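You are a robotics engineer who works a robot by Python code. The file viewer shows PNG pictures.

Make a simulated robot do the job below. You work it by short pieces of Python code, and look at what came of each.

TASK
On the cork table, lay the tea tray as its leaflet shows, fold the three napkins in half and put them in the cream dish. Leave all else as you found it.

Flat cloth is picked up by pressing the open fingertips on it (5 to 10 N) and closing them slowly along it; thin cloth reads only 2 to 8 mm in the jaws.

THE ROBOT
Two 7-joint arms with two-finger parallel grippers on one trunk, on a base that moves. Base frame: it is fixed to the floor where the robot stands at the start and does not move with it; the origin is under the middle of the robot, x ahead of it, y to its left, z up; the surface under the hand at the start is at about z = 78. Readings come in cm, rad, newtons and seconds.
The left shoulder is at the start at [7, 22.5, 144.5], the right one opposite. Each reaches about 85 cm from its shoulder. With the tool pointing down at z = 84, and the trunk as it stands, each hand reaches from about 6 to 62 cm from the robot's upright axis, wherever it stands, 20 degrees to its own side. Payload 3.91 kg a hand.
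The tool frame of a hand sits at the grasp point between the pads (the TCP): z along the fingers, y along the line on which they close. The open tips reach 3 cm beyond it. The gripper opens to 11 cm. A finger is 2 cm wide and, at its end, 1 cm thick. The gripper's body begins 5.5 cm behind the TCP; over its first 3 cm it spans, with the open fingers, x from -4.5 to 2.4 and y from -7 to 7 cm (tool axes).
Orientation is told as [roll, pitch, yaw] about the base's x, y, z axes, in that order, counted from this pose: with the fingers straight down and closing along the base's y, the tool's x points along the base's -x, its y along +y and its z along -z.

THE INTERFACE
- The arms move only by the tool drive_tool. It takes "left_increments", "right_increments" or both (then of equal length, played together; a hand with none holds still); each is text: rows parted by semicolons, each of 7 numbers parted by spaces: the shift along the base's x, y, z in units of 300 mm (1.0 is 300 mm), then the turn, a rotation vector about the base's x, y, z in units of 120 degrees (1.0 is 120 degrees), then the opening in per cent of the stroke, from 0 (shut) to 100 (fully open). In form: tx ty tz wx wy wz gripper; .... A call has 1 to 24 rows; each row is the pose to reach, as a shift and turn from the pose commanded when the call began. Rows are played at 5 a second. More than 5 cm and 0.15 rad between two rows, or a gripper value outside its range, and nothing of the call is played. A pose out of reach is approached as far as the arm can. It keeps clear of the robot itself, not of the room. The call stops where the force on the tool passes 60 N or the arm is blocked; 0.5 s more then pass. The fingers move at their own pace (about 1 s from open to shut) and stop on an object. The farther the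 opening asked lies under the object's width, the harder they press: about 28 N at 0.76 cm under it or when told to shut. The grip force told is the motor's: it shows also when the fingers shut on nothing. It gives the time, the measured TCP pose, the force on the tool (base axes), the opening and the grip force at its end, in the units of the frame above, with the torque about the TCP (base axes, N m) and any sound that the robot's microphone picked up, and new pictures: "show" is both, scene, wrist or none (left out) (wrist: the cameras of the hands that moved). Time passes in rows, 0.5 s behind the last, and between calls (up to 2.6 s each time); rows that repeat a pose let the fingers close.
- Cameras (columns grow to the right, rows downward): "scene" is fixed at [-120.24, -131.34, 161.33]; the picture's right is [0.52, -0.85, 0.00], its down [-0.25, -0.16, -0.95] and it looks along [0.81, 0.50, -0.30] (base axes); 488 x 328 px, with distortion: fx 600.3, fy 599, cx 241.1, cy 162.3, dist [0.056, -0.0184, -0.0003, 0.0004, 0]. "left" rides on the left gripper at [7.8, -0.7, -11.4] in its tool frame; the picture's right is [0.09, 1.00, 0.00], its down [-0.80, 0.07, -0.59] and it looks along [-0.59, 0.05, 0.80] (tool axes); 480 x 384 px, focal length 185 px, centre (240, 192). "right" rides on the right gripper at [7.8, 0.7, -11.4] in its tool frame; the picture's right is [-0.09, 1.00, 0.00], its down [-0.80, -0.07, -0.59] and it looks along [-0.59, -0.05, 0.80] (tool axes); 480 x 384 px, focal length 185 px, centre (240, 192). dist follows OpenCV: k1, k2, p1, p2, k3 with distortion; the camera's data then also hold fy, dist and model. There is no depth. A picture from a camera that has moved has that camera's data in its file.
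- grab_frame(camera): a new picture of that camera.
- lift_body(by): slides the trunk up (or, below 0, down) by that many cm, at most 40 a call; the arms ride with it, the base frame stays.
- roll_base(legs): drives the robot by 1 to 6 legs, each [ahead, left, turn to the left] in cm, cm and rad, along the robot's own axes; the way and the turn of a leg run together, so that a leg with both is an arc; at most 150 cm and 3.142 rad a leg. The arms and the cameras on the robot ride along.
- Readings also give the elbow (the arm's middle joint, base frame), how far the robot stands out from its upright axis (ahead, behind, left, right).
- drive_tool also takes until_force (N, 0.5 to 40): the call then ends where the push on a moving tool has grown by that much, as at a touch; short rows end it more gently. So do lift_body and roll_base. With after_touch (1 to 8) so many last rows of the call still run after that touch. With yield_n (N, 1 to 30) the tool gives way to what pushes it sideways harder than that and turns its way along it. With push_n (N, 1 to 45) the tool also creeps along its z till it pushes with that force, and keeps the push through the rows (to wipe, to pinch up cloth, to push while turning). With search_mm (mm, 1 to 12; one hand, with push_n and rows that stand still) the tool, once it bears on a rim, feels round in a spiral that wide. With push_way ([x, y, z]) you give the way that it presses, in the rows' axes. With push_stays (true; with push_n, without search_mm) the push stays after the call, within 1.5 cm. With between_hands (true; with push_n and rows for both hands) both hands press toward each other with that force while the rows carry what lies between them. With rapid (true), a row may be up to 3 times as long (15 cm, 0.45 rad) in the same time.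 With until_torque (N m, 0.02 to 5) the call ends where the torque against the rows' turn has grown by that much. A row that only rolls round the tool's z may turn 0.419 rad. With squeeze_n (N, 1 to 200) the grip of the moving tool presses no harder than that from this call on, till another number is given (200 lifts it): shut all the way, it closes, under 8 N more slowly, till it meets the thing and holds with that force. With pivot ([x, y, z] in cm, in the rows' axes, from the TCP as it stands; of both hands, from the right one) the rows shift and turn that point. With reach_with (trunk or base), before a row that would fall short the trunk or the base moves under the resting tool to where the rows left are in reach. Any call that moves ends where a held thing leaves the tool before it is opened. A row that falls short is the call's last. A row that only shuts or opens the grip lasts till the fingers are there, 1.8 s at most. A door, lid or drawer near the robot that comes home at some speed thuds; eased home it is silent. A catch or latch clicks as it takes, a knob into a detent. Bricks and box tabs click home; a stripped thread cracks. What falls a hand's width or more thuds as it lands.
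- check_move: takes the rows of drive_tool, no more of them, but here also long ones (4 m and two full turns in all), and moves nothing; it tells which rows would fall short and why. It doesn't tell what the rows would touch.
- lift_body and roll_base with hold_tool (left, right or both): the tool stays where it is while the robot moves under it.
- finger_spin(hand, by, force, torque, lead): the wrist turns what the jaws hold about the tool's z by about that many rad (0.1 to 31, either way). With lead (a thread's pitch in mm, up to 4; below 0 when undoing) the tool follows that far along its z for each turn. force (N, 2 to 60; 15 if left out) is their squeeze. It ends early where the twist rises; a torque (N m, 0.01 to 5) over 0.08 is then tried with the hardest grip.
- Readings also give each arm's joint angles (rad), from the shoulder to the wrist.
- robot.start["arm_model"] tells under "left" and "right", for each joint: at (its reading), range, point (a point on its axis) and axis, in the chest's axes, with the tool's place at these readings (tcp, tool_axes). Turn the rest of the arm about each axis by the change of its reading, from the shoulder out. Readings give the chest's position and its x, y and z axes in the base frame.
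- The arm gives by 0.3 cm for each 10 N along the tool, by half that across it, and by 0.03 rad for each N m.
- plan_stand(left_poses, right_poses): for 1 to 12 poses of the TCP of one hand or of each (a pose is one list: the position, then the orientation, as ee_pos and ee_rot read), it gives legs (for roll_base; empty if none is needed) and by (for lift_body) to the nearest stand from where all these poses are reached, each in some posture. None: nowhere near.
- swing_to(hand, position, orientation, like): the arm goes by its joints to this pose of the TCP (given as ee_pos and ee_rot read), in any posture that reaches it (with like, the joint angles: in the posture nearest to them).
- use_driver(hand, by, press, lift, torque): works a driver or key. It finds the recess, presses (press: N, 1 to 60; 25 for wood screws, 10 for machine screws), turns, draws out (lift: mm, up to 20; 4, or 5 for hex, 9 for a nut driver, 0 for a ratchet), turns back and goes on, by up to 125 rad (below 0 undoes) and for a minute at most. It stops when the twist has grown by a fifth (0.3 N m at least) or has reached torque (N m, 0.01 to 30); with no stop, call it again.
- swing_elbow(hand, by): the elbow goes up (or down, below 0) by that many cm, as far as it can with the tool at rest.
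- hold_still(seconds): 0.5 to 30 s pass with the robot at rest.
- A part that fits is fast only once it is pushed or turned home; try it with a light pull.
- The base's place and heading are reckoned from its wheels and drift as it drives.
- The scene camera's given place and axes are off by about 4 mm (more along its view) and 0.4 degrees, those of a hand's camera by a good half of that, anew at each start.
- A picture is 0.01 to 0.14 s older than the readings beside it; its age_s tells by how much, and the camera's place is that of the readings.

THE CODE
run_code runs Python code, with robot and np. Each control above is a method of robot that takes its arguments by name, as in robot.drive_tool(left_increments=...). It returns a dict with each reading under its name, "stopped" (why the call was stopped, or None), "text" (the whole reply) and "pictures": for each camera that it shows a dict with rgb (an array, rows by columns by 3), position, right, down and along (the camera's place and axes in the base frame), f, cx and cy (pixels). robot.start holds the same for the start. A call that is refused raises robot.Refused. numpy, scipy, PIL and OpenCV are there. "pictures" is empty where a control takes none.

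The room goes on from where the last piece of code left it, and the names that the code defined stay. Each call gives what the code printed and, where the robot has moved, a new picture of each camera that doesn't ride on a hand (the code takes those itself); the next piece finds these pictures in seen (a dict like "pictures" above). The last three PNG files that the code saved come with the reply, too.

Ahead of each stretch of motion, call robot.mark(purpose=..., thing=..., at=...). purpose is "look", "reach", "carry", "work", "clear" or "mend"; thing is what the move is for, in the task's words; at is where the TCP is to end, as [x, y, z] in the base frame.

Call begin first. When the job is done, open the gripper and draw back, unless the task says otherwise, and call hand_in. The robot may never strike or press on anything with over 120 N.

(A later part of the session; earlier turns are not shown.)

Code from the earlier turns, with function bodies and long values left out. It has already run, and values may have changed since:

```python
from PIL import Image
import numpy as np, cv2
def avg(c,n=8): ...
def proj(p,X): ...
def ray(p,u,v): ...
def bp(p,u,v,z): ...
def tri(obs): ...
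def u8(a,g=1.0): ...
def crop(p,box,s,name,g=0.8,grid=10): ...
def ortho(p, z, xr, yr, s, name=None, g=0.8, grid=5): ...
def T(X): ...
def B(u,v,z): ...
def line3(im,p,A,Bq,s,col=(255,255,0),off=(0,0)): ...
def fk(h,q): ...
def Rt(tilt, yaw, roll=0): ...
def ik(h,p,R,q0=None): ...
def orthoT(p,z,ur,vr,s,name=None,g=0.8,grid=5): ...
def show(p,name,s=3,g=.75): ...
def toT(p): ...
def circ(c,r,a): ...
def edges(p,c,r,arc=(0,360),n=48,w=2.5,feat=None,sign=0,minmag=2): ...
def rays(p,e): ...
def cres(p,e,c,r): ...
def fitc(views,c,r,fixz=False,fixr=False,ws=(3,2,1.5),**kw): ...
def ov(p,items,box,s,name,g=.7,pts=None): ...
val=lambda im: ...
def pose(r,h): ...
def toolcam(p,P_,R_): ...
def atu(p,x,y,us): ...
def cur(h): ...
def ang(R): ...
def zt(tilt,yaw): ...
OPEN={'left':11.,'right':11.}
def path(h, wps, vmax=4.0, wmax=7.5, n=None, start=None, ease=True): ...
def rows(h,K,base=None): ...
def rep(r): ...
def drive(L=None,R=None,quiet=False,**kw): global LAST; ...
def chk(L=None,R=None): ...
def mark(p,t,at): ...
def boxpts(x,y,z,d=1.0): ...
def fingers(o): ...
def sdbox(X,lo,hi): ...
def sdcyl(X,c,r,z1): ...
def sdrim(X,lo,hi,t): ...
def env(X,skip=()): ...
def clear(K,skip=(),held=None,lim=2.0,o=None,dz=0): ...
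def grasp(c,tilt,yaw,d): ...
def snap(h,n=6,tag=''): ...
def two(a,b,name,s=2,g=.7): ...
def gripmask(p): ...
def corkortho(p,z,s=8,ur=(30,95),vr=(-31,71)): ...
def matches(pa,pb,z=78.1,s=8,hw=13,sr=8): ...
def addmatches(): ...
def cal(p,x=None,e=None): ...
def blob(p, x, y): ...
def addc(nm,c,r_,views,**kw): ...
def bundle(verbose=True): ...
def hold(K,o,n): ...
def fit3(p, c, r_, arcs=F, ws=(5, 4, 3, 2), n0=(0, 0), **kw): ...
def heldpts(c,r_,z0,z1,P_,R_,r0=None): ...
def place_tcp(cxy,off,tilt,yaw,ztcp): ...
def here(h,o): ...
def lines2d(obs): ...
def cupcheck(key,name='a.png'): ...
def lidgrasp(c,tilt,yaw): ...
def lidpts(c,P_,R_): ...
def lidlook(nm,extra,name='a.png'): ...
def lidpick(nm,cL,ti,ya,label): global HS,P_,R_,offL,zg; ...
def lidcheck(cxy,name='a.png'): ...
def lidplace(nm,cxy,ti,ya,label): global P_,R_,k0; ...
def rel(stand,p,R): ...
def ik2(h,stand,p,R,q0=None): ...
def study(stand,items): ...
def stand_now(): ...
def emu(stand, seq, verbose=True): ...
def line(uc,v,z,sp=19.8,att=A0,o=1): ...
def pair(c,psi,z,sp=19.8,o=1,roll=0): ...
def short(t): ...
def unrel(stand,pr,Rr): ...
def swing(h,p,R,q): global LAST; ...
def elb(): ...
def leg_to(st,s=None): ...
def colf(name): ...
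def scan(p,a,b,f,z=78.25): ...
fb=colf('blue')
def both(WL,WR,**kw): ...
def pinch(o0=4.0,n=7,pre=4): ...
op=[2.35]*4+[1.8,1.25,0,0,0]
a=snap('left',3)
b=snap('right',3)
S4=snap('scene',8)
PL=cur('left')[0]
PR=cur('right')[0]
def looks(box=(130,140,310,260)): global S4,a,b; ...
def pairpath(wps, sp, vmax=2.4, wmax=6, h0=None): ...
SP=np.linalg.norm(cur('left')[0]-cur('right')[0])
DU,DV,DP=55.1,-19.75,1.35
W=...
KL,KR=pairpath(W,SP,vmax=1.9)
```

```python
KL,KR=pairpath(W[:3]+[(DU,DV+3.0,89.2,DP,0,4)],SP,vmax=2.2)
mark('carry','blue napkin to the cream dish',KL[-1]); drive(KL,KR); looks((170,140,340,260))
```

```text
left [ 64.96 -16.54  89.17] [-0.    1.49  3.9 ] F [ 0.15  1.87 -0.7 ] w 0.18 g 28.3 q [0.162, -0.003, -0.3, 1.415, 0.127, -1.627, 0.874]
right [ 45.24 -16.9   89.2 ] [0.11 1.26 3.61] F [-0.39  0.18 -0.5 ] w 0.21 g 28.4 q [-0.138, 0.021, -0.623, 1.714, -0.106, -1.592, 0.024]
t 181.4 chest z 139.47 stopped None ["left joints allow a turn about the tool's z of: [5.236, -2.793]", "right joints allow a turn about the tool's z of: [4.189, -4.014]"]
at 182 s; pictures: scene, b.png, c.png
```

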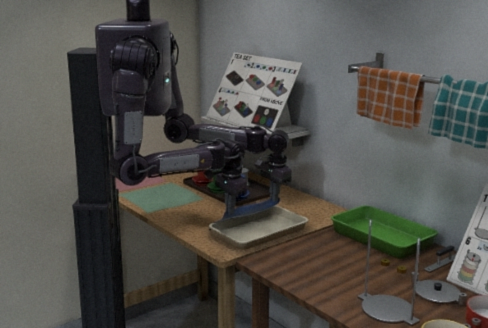

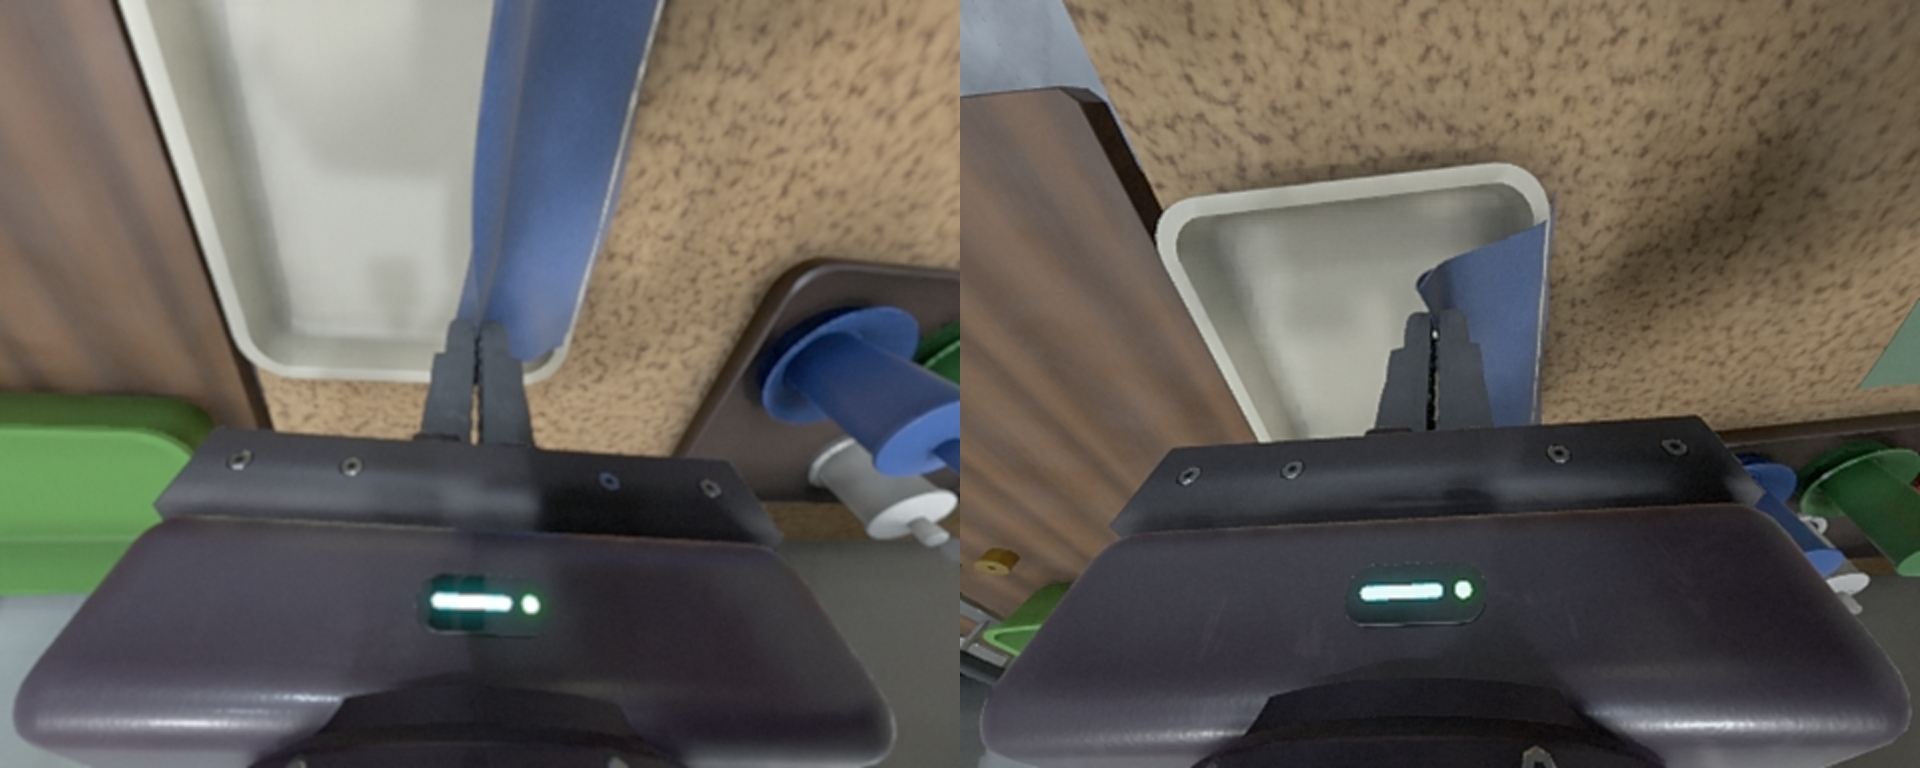

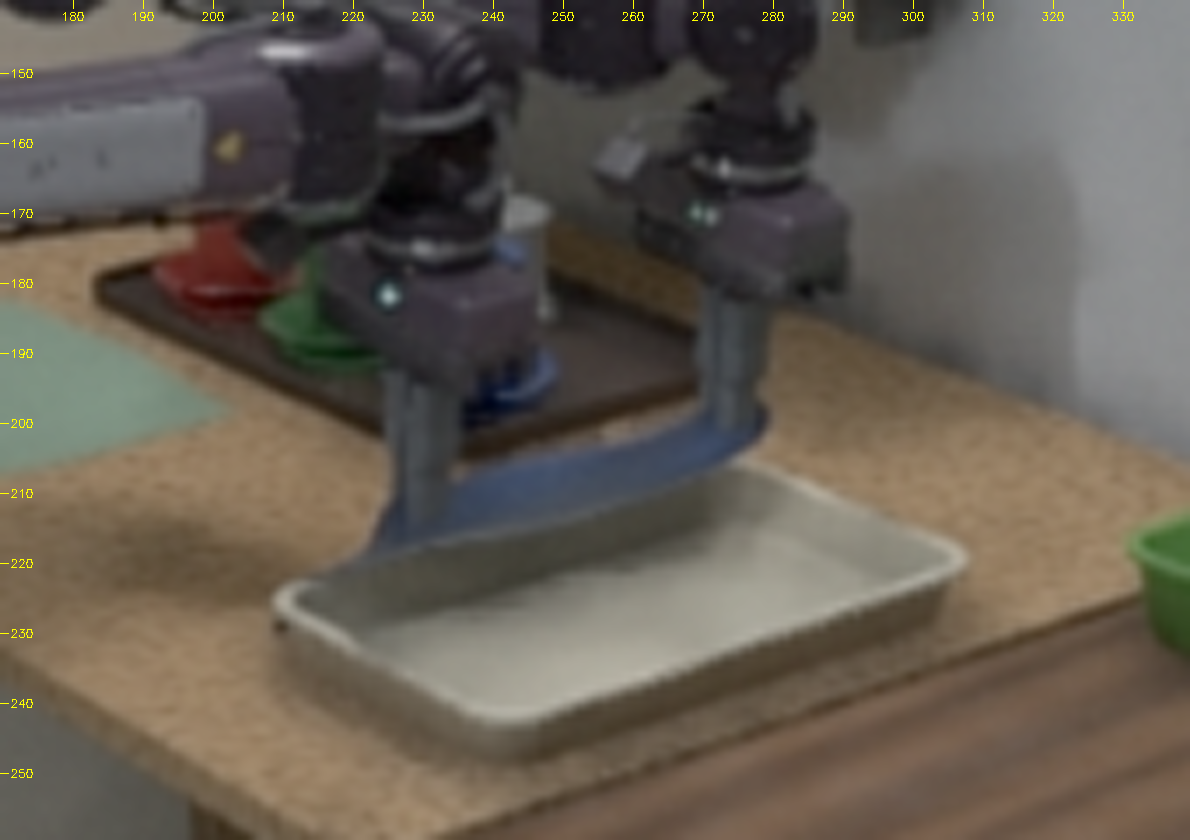

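```python
KL,KR=pairpath(W[4:],SP,vmax=1.3); print(len(KL))
mark('carry','blue napkin into the cream dish',KL[-1]); drive(KL,KR); looks((170,140,340,260))
```

```text
10
left [ 64.98 -24.13  82.24] [ 0.17  1.14 12.2 ] F [ 0.44  0.81 -0.6 ] w 0.18 g 28.0 q [0.562, -0.182, -0.403, 0.621, 0.145, -1.391, 0.99]
right [ 45.28 -24.52  82.21] [ 0.11  1.09 11.92] F [ 3.05 -0.46 -0.4 ] w 0.21 g 28.3 q [-0.089, -0.14, -0.201, 1.426, -0.248, -1.457, -0.257]
t 184.5 chest z 139.47 stopped None ["left joints allow a turn about the tool's z of: [4.887, -0.175]", "right joints allow a turn about the tool's z of: [0.175, -5.236]"]
at 185 s; pictures: scene, b.png, c.png
```

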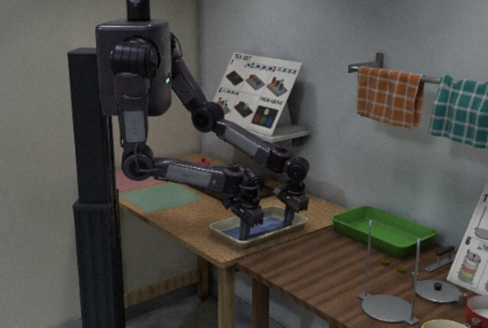

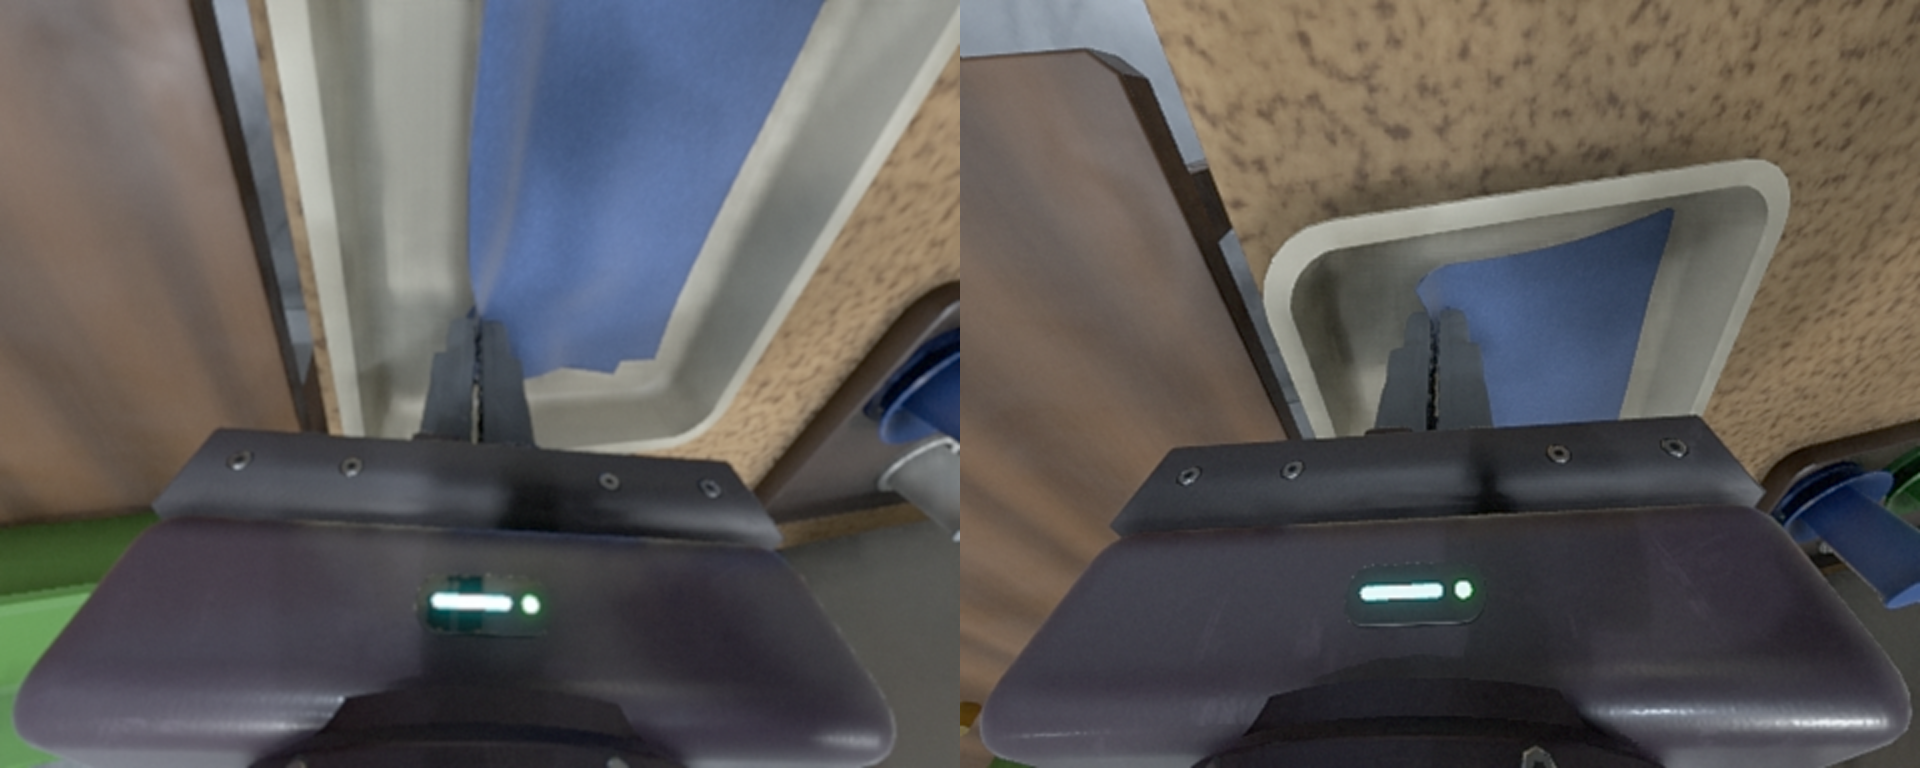

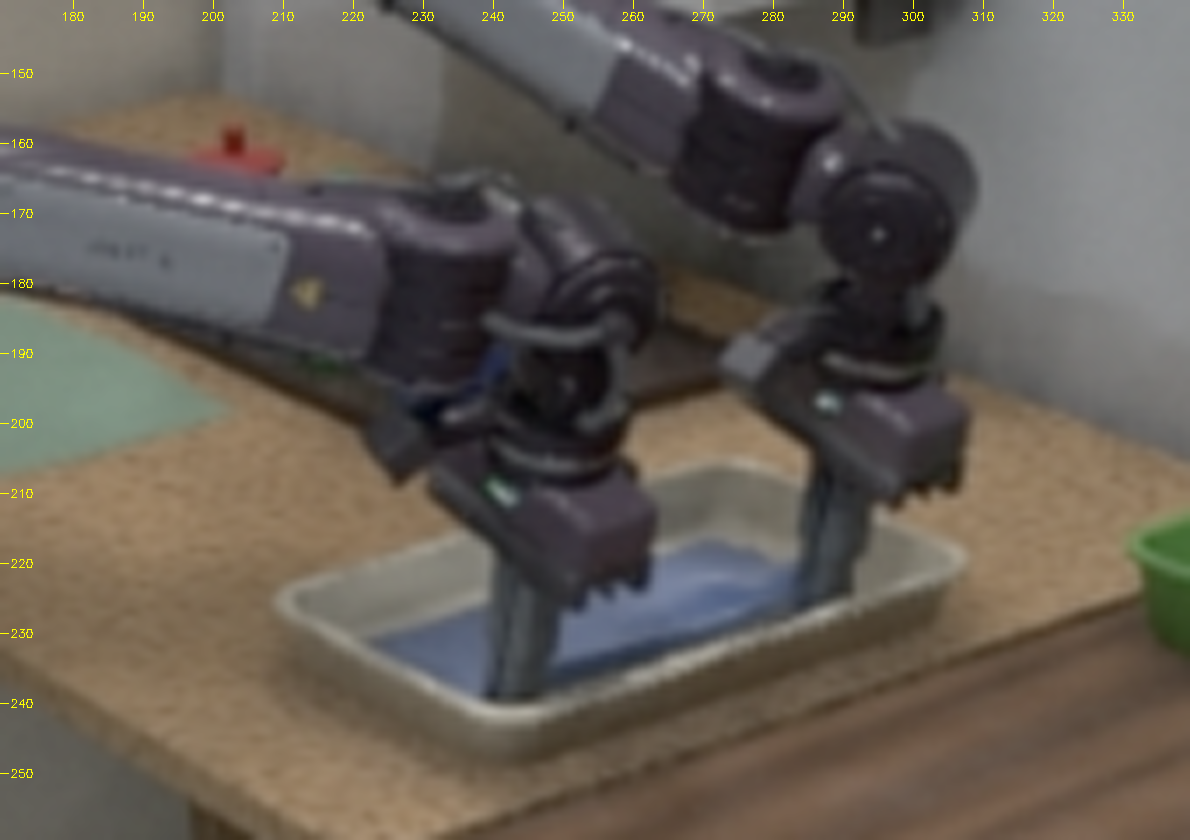

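```python
x=ortho(cal(a),78.75,(54,72),(-30,-9),34,None,grid=1,g=.9); y=ortho(cal(b),78.75,(37,55),(-30,-9),34,None,grid=1,g=.9)
Image.fromarray(np.hstack([x,y])).save('a.png')
im=crop(a,(220,100,370,215),9,None,g=1.0); im=np.clip((im.astype(float)-50)*1.6,0,255).astype(np.uint8); Image.fromarray(im).save('b.png')
```

```text
at 185 s; pictures: a.png, b.png
```

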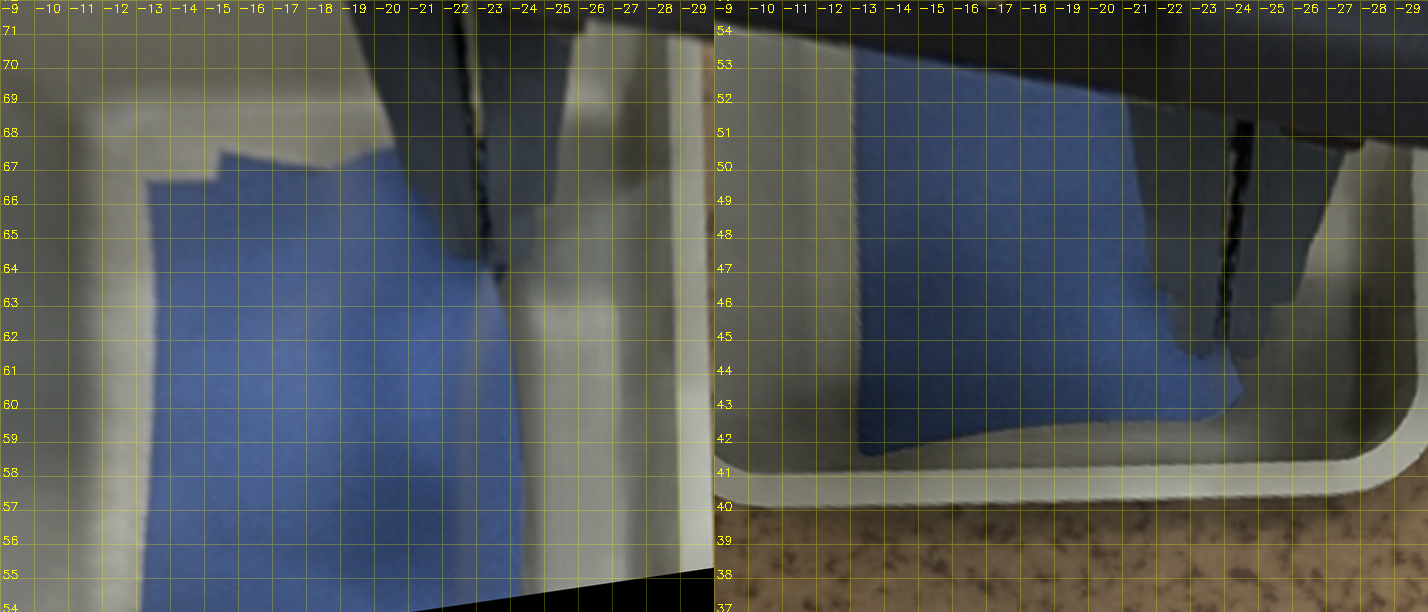

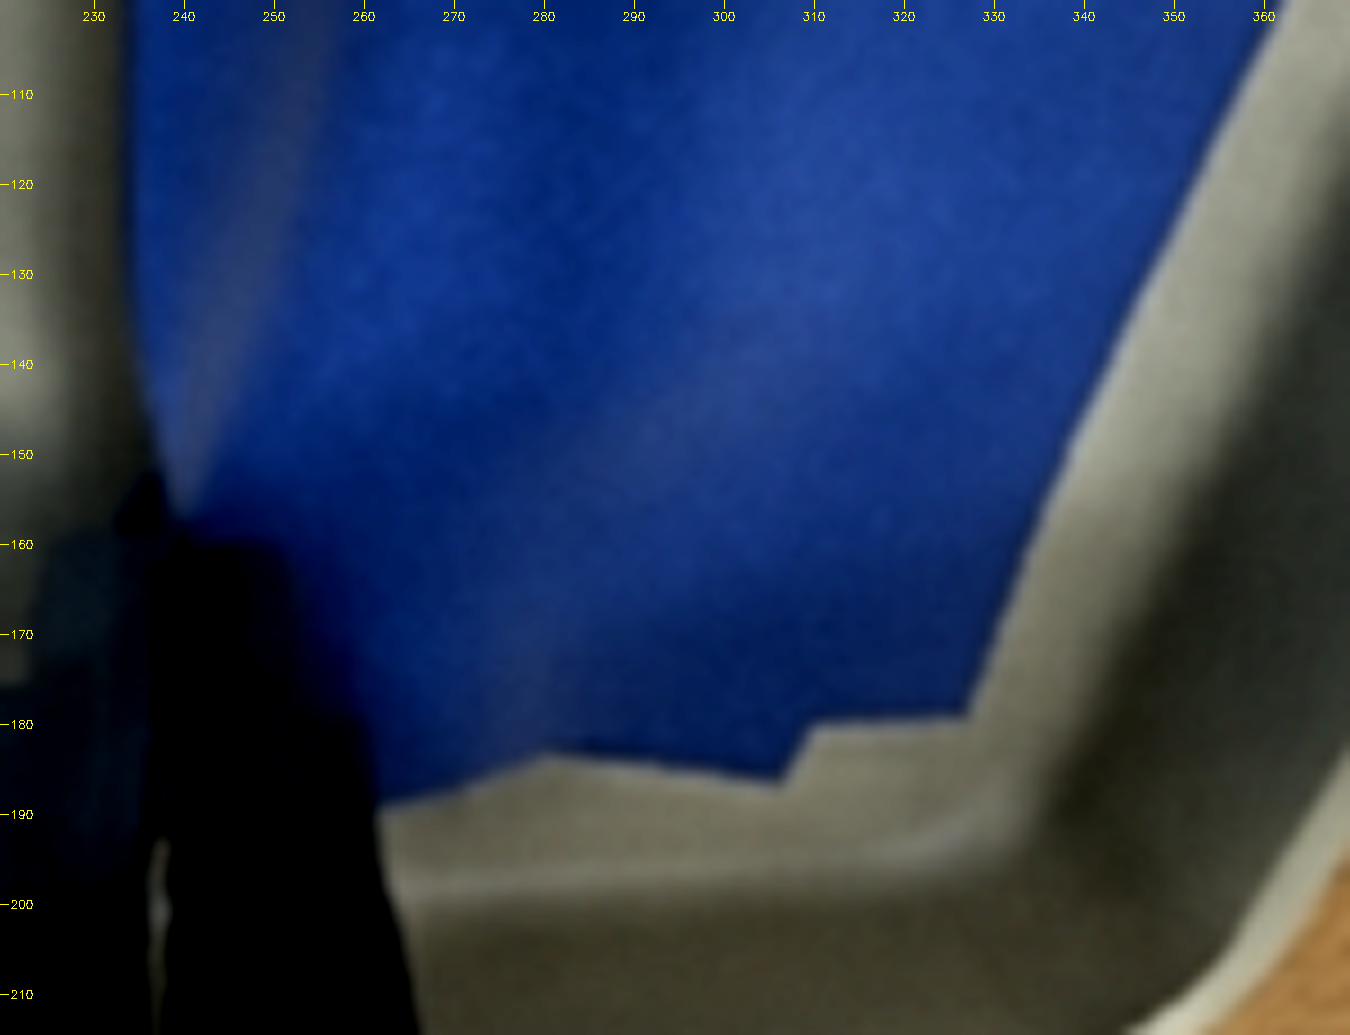

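```python
k0L=here('left',1.5); k0R=here('right',1.5); OPEN['left']=OPEN['right']=1.5
KL,KR=pairpath([(DU+.1,DV-5.9,83.2,DP,1.5,12),(DU+.1,DV-6.5,86,DP,2,9),(DU,DV-5,91,DP,3,2)],SP,vmax=1.6)
KL=np.vstack([k0L,KL]); KR=np.vstack([k0R,KR]); chk(KL,KR)
mark('clear','blue napkin',KL[-1]); drive(KL,KR); looks((170,140,340,260))
x=ortho(cal(a),78.75,(54,72),(-30,-9),34,None,grid=1,g=.9); y=ortho(cal(b),78.75,(37,55),(-30,-9),34,None,grid=1,g=.9)
Image.fromarray(np.hstack([x,y])).save('a.png')
```

```text
every row is in reach
left [ 64.94 -24.4   91.03] [-0.17  1.49  2.01] F [-0.37  0.71 -0.2 ] w 2.89 g 0.0 q [0.349, -0.112, -0.351, 1.204, 0.162, -1.6, 0.909]
right [ 45.31 -25.06  90.97] [-0.4   1.37  2.18] F [ 0.52 -0.23  0.2 ] w 3.09 g 0.1 q [-0.106, -0.01, -0.403, 1.735, -0.201, -1.658, -0.101]
t 187.4 chest z 139.47 stopped None ["left joints allow a turn about the tool's z of: [6.283, -0.873]", "right joints allow a turn about the tool's z of: [4.189, -2.094]"]
at 187 s; pictures: scene, b.png, c.png, a.png
```

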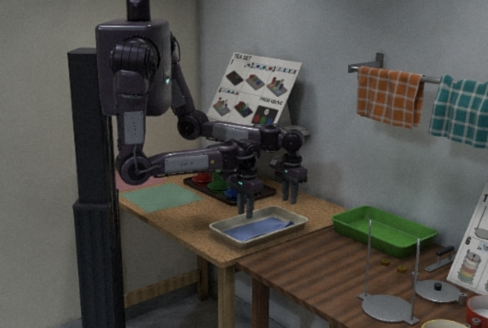

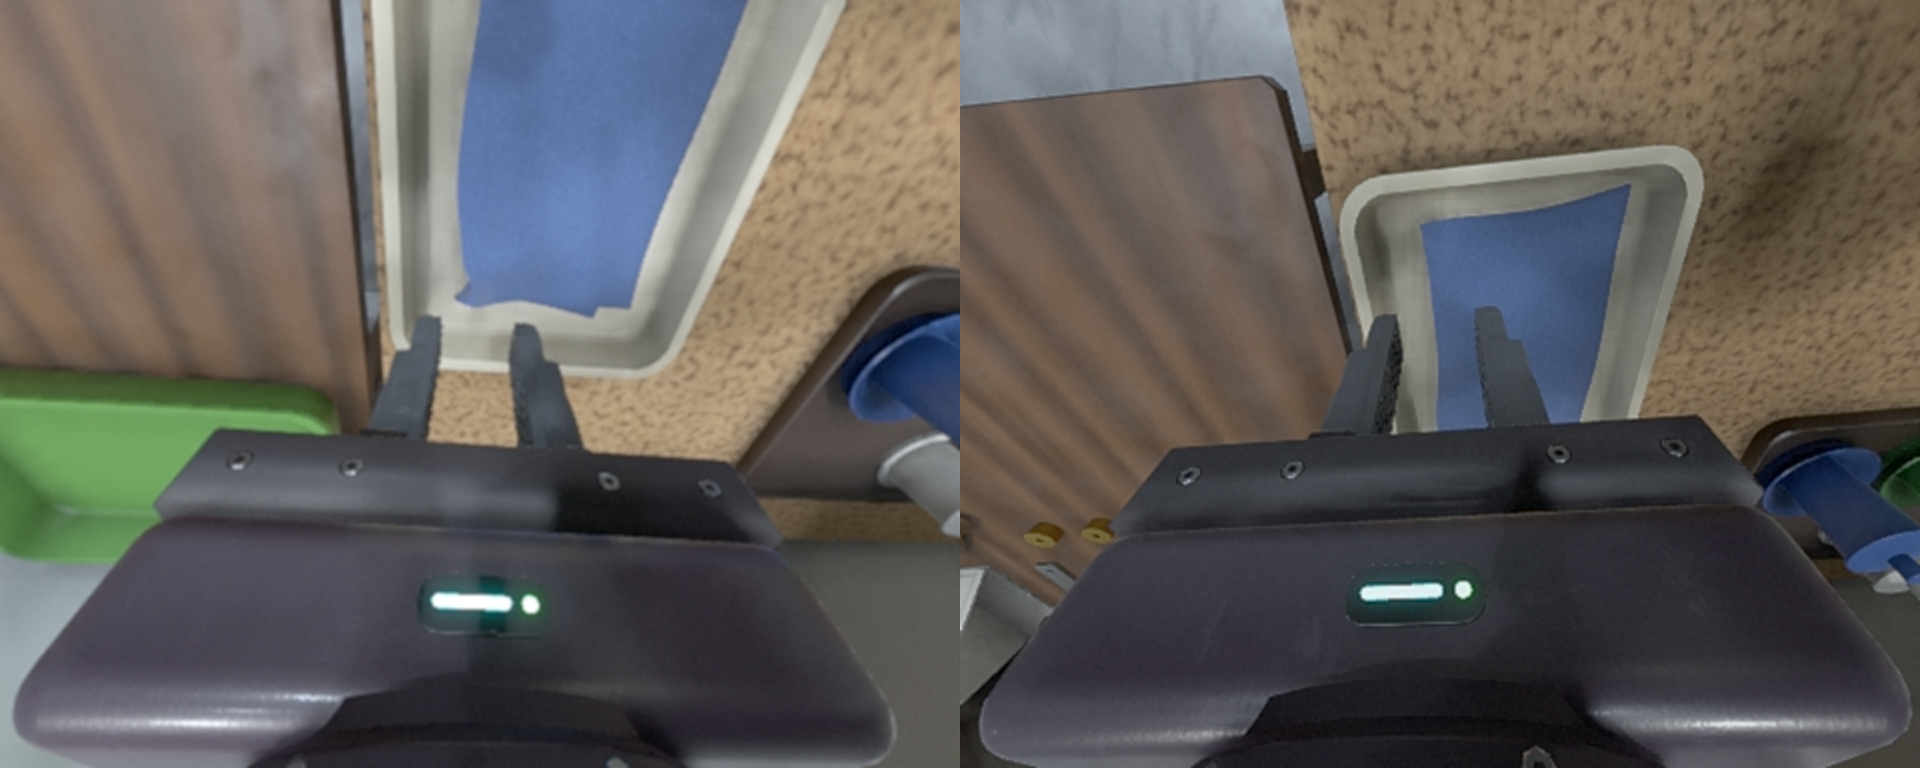

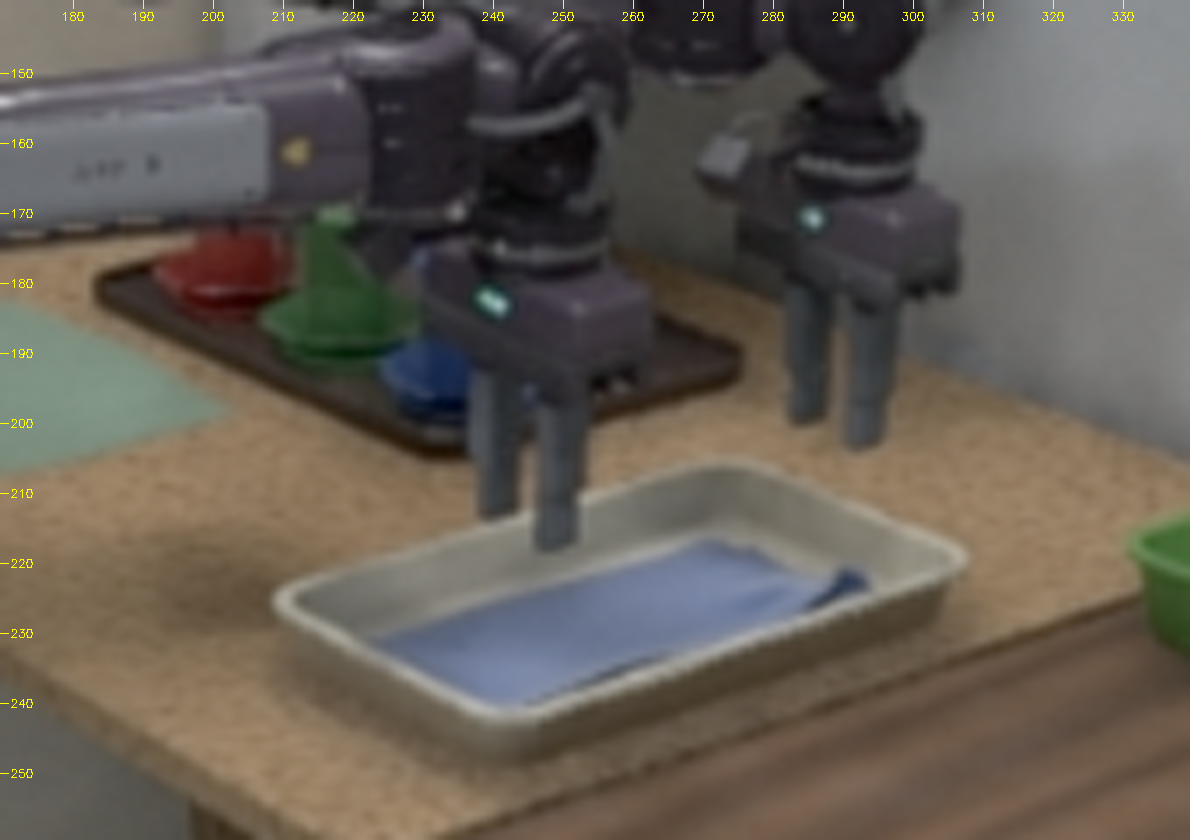

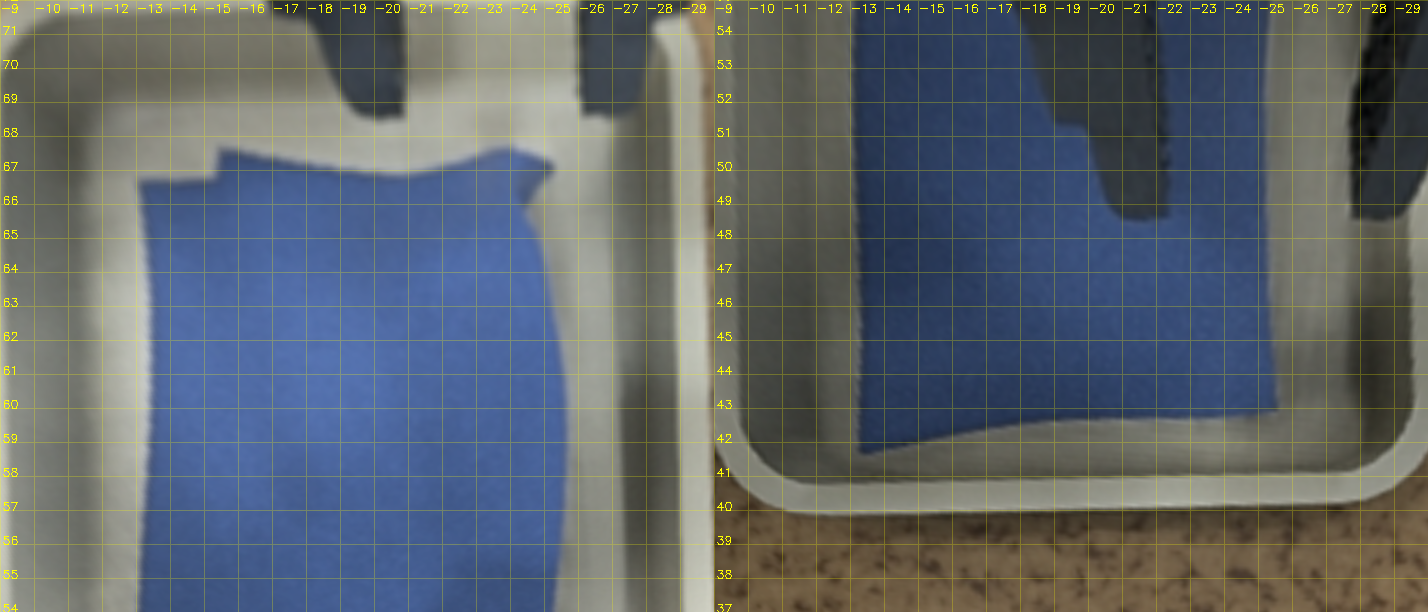

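```python
a=snap('left',12); b=snap('right',12); a['use']=b['use']=0; S4=snap('scene',24)
def boost(p,box,s):
    im=crop(p,box,s,None,g=1.0).astype(float); lo,hi=np.percentile(im,1),np.percentile(im,97); return np.clip((im-lo)/(hi-lo)*255,0,255).astype(np.uint8)
Image.fromarray(boost(a,(215,105,330,170),12)).save('a.png'); Image.fromarray(boost(S4,(255,205,310,240),22)).save('b.png'); Image.fromarray(boost(b,(220,80,345,140),11)).save('c.png')
```

```text
at 187 s; pictures: a.png, b.png, c.png
```

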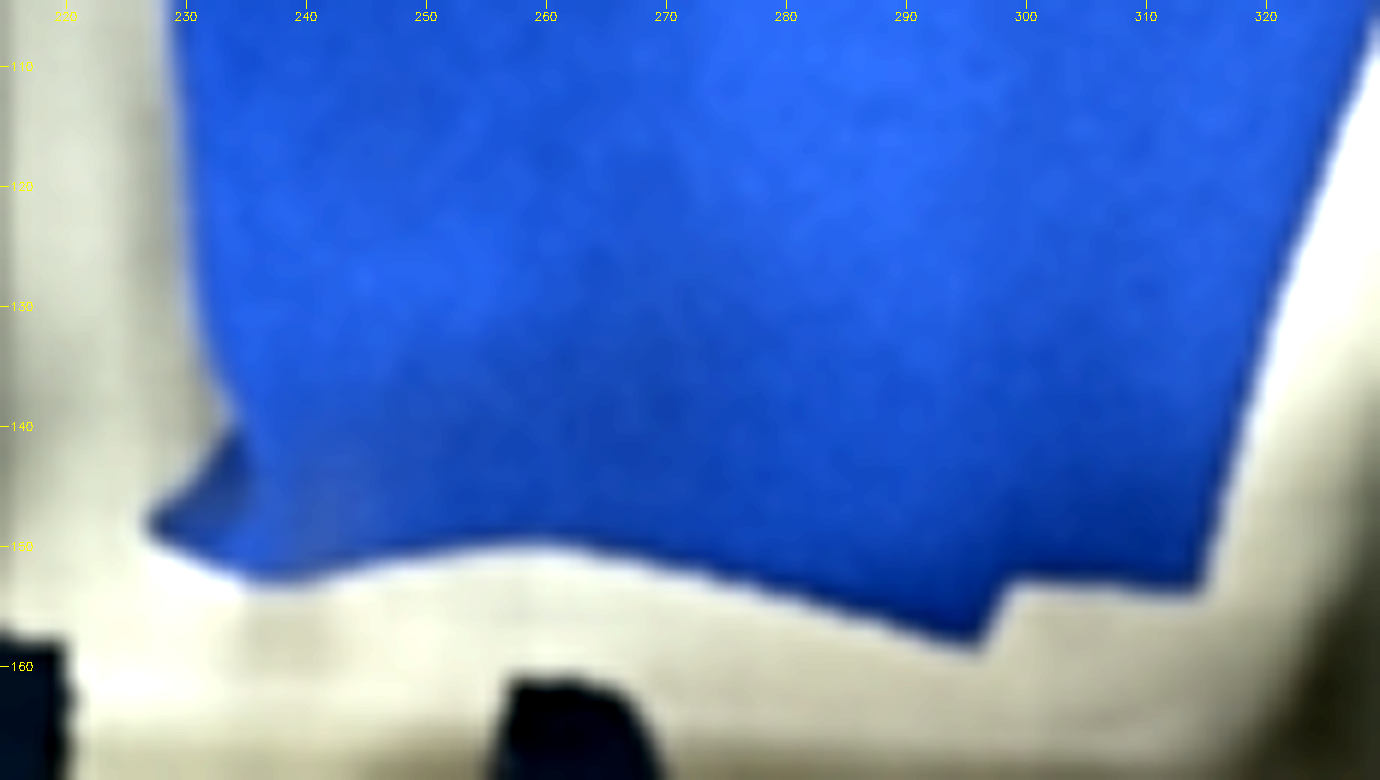

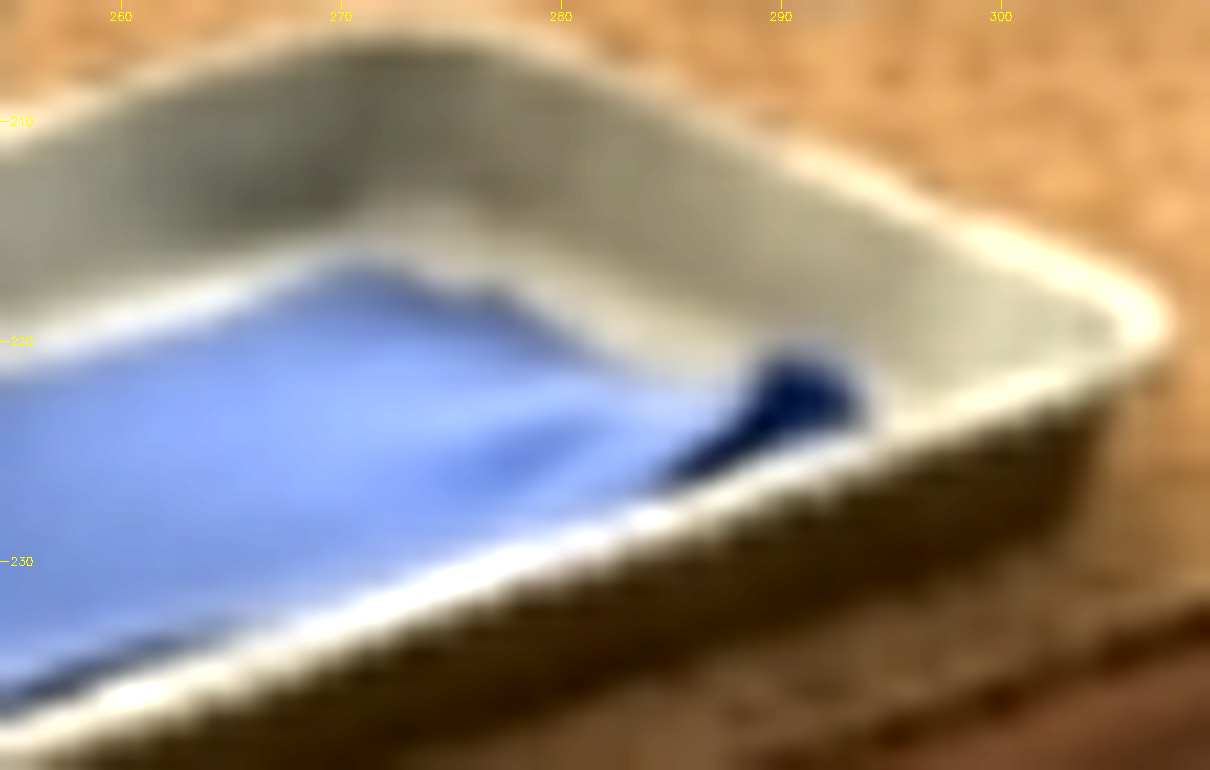

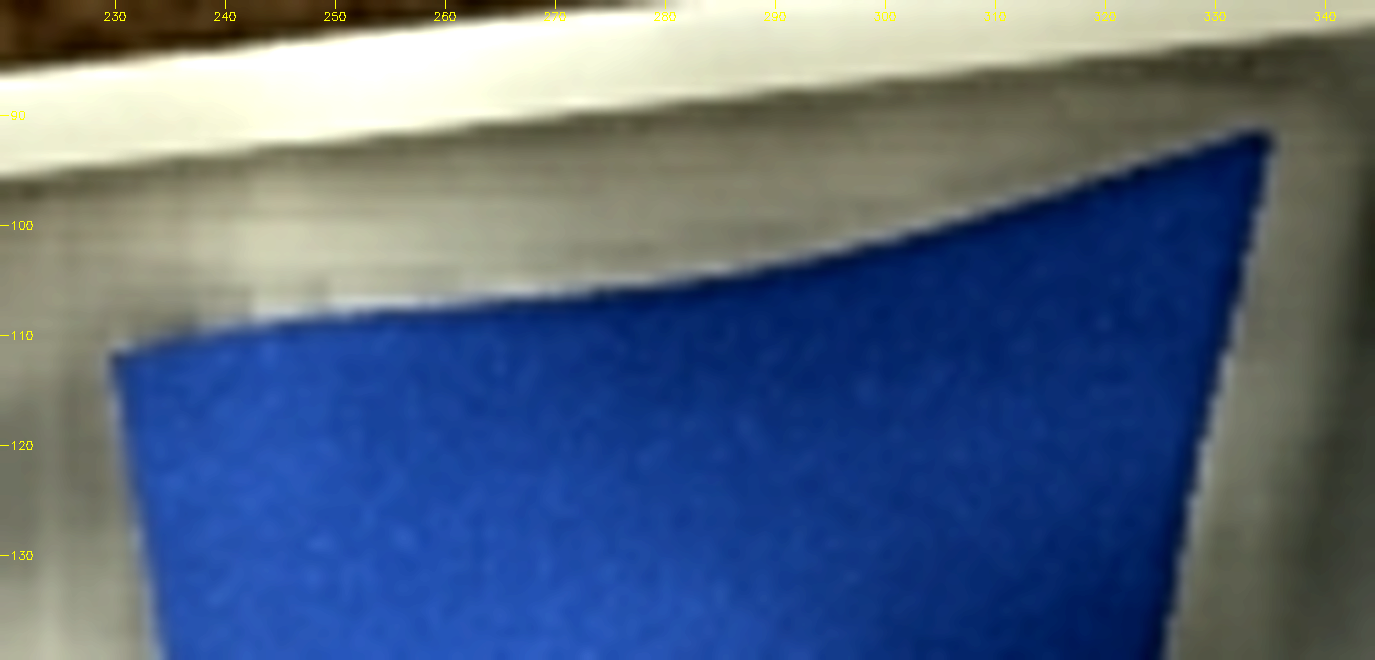

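```python
KL,KR=pairpath([(52,-10,91.5,0,4,0),(46.6,2.6,89.5,0,4,0)],19.8,vmax=4); chk(KL,KR)
mark('reach','green napkin',(56.5,30.1,89.5)); drive(KL,KR); elb()
SB=stand_now(); SG=SB+[0,27.6,0,0]
LAST=robot.roll_base(legs=[leg_to(SG)]); rep(LAST); elb()
LN2=snap('left',6); RN2=snap('right',6); LN2['use']=RN2['use']=0
x=ortho(cal(LN2),78.25,(28,66),(6,56),14,None,grid=2); y=ortho(cal(RN2),78.25,(28,66),(6,56),14,None,grid=2)
Image.fromarray(np.hstack([x,y])).save('b.png')
```

```text
every row is in reach
left [56.6   2.7  89.57] [-0.    0.17  0.11] F [-0.76  1.74 -1.8 ] w 4.0 g 0.0 q [-0.536, 0.002, -0.01, 2.051, 0.106, -1.515, 0.586]
right [36.72  2.63 89.54] [ 0.11  0.28 -0.17] F [ 1.33 -0.14  2.6 ] w 4.11 g 0.1 q [-0.021, 0.145, -1.386, 1.747, 0.04, -1.6, 0.663]
t 190.0 chest z 139.47 stopped None ["left joints allow a turn about the tool's z of: [4.712, -3.491]", "right joints allow a turn about the tool's z of: [3.491, -4.887]"]
elbows [ 28.38  24.85 112.7 ] [  8.96 -20.46 109.5 ] [35.0, 26.0, 29.0, 30.0] stand [ 19.1    3.1  -38.73 139.47]
left [56.54 30.4  89.55] [-0.    0.4  -0.11] F [1.16 1.18 0.7 ] w 4.0 g 0.1 q [-0.538, 0.01, -0.021, 2.049, 0.11, -1.513, 0.595]
right [36.68 30.28 89.56] [ 0.17  0.46 -0.52] F [ 1.26 -0.81  0.5 ] w 4.11 g 0.1 q [-0.021, 0.152, -1.384, 1.754, 0.038, -1.599, 0.661]
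t 191.8 chest z 139.47 stopped None []
elbows [ 28.53  52.36 112.7 ] [  8.93   6.66 109.5 ] [34.0, 26.0, 29.0, 30.0] stand [ 19.54  30.31 -38.85 139.47]
at 192 s; pictures: scene, b.png
```

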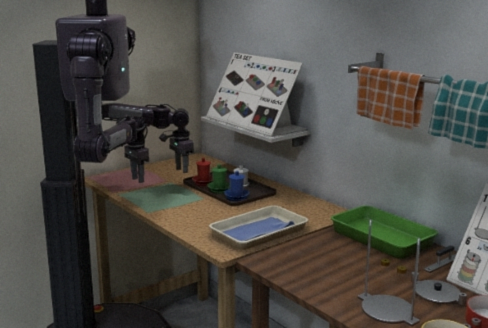

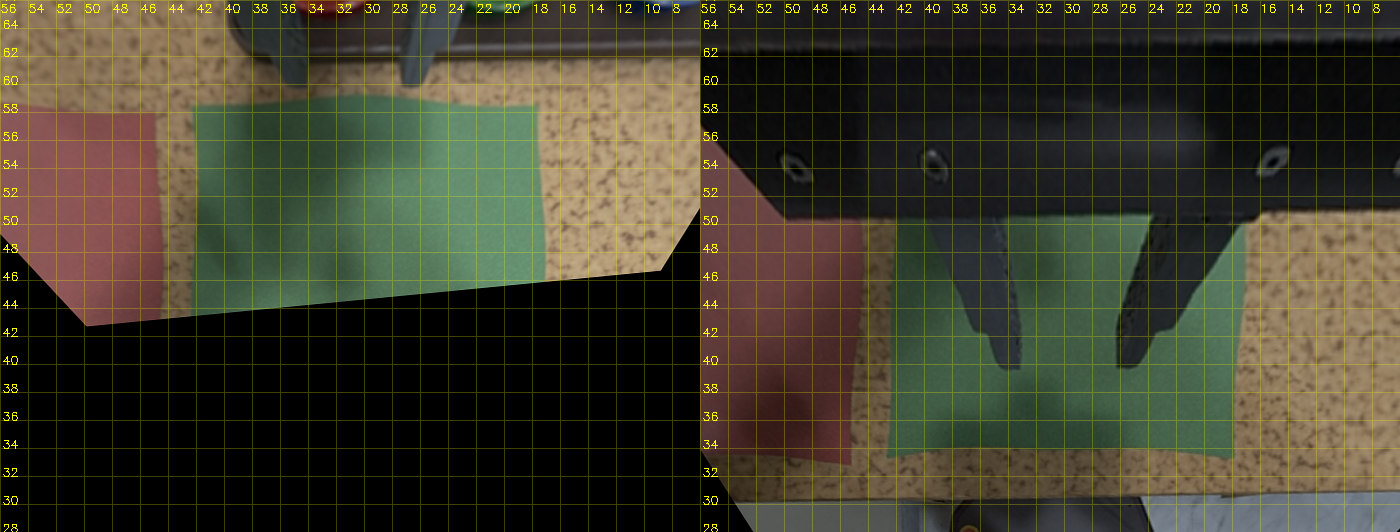

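```python
fg=colf('green')
for p,us in((cal(LN2),(57.8,57,55,50)),(cal(RN2),(34.2,35.5,38,45))):
    for u in us:
        x=scan(p,(u,41),(u,44.2),fg); y=scan(p,(u,19.5),(u,16),fg); print(u,x,y,(x+y)[1]/2,x[1]-y[1])
print(scan(cal(LN2),(57.5,30),(60.5,30),fg),scan(cal(RN2),(36,30.4),(32.5,30.4),fg))
sn=stand_now(); sp=21.4
emu(sn,[line(46.6,30.2,81,sp,o=4),line(46.6,30.2,92.4,sp)])
emu(SB,[line(46.6,2.6,92.4,sp),line(55.1,-8,92.3,sp),line(55.1,-16,90,sp),line(55.1,-24.3,82.6,sp,att=(0,1.35,12)),line(55.1,-26.6,83.2,sp,att=(0,1.35,12)),line(55.1,-26.5,86,sp,att=(0,1.35,9))])
```

```text
57.8 [57.8  42.23] [57.8  17.66] 29.944583333333334 24.564166666666665
57 [57.   42.17] [57.   17.66] 29.917916666666667 24.51083333333333
55 [55.   41.93] [55.   17.57] 29.754166666666663 24.35833333333333
50 [50.   41.91] [50.   17.17] 29.53666666666667 24.74
34.2 [34.2  42.55] [34.2  17.95] 30.250416666666666 24.5925
35.5 [35.5  42.47] [35.5  17.95] 30.210416666666667 24.512500000000003
38 [38.   42.36] [38.   17.93] 30.1425 24.435
45 [45.   42.33] [45.  17.2] 29.76458333333333 25.137499999999996
[59.22 30.  ] [33.9 30.4]
[ 19.54  30.31 -38.85 139.47] every row is in reach
[ 19.1    3.1  -38.73 139.47] left hand would fall short: row 5 (row 5: joint 4 at its end (1 is at the shoulder); short by 0.5 cm and 0.0 rad; another posture of the arm reaches the last pose; with reach_with the robot looks for a place from which the rows are in reach)
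at 192 s; pictures: scene
```

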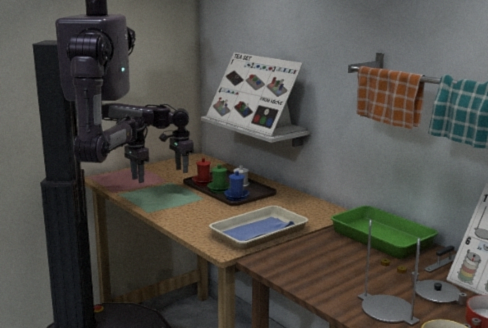

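```python
def pinch(o0=4.0,n=8,pre=4):
    op=[o0]*pre+list(np.arange(o0-.55,1.2,-.55))+[0,0,0]
    KL=np.vstack([here('left',o) for o in op]); KR=np.vstack([here('right',o) for o in op])
    drive(KL,KR,push_n=n,squeeze_n=30)
PL=np.array((57.25,29.92,81.45)); PR=np.array((35.85,30.2,81.45))
KL,KR=both([(PL+[0,0,2.5],0,-.75,4),(PL,0,-.75,4)],[(PR+[0,0,2.5],0,-.75,4),(PR,0,-.75,4)],vmax=2.2); chk(KL,KR)
mark('reach','green napkin',PL); drive(KL,KR)
mark('work','pinch up the green napkin along its middle',PL-[0,0,.3]); pinch()
looks((100,140,280,260))
for p,us in((cal(a),(57.25,)),(cal(b),(35.85,))):
    for u in us: print(u,scan(p,(u,38.5),(u,43.5),fg),scan(p,(u,21.5),(u,16.5),fg))
```

```text
every row is in reach
left [57.34 29.54 81.36] [-0.11 -0.52  0.29] F [-0.37  1.57  0.1 ] w 4.0 g 0.0 q [-0.447, -0.026, 0.01, 1.759, 0.089, -1.314, 0.56]
right [35.91 29.92 81.43] [ 0.17 -0.75  0.11] F [-1.28  0.27  0.7 ] w 4.11 g 0.0 q [-0.033, 0.133, -1.386, 1.51, 0.051, -1.368, 0.675]
t 194.1 chest z 139.47 stopped None ["left joints allow a turn about the tool's z of: [5.76, -0.873]", "right joints allow a turn about the tool's z of: [2.269, -4.538]"]
left [57.35 29.48 81.13] [-0.   -0.8   0.23] F [-1.35  2.17  7.5 ] w 0.34 g 3.2 q [-0.442, -0.026, 0.01, 1.747, 0.087, -1.306, 0.557]
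right [35.99 29.99 81.09] [-0.23 -0.92  0.17] F [-0.06 -2.69  7.2 ] w 0.21 g 27.8 q [-0.038, 0.119, -1.374, 1.489, 0.047, -1.363, 0.668]
t 202.2 chest z 139.48 stopped None ["left joints allow a turn about the tool's z of: [5.76, -0.698]", "right joints allow a turn about the tool's z of: [2.094, -4.363]"]
57.25 [57.25 40.12] [57.25 19.08]
35.85 [35.85 40.75] [35.85 19.67]
at 202 s; pictures: scene, b.png, c.png
```

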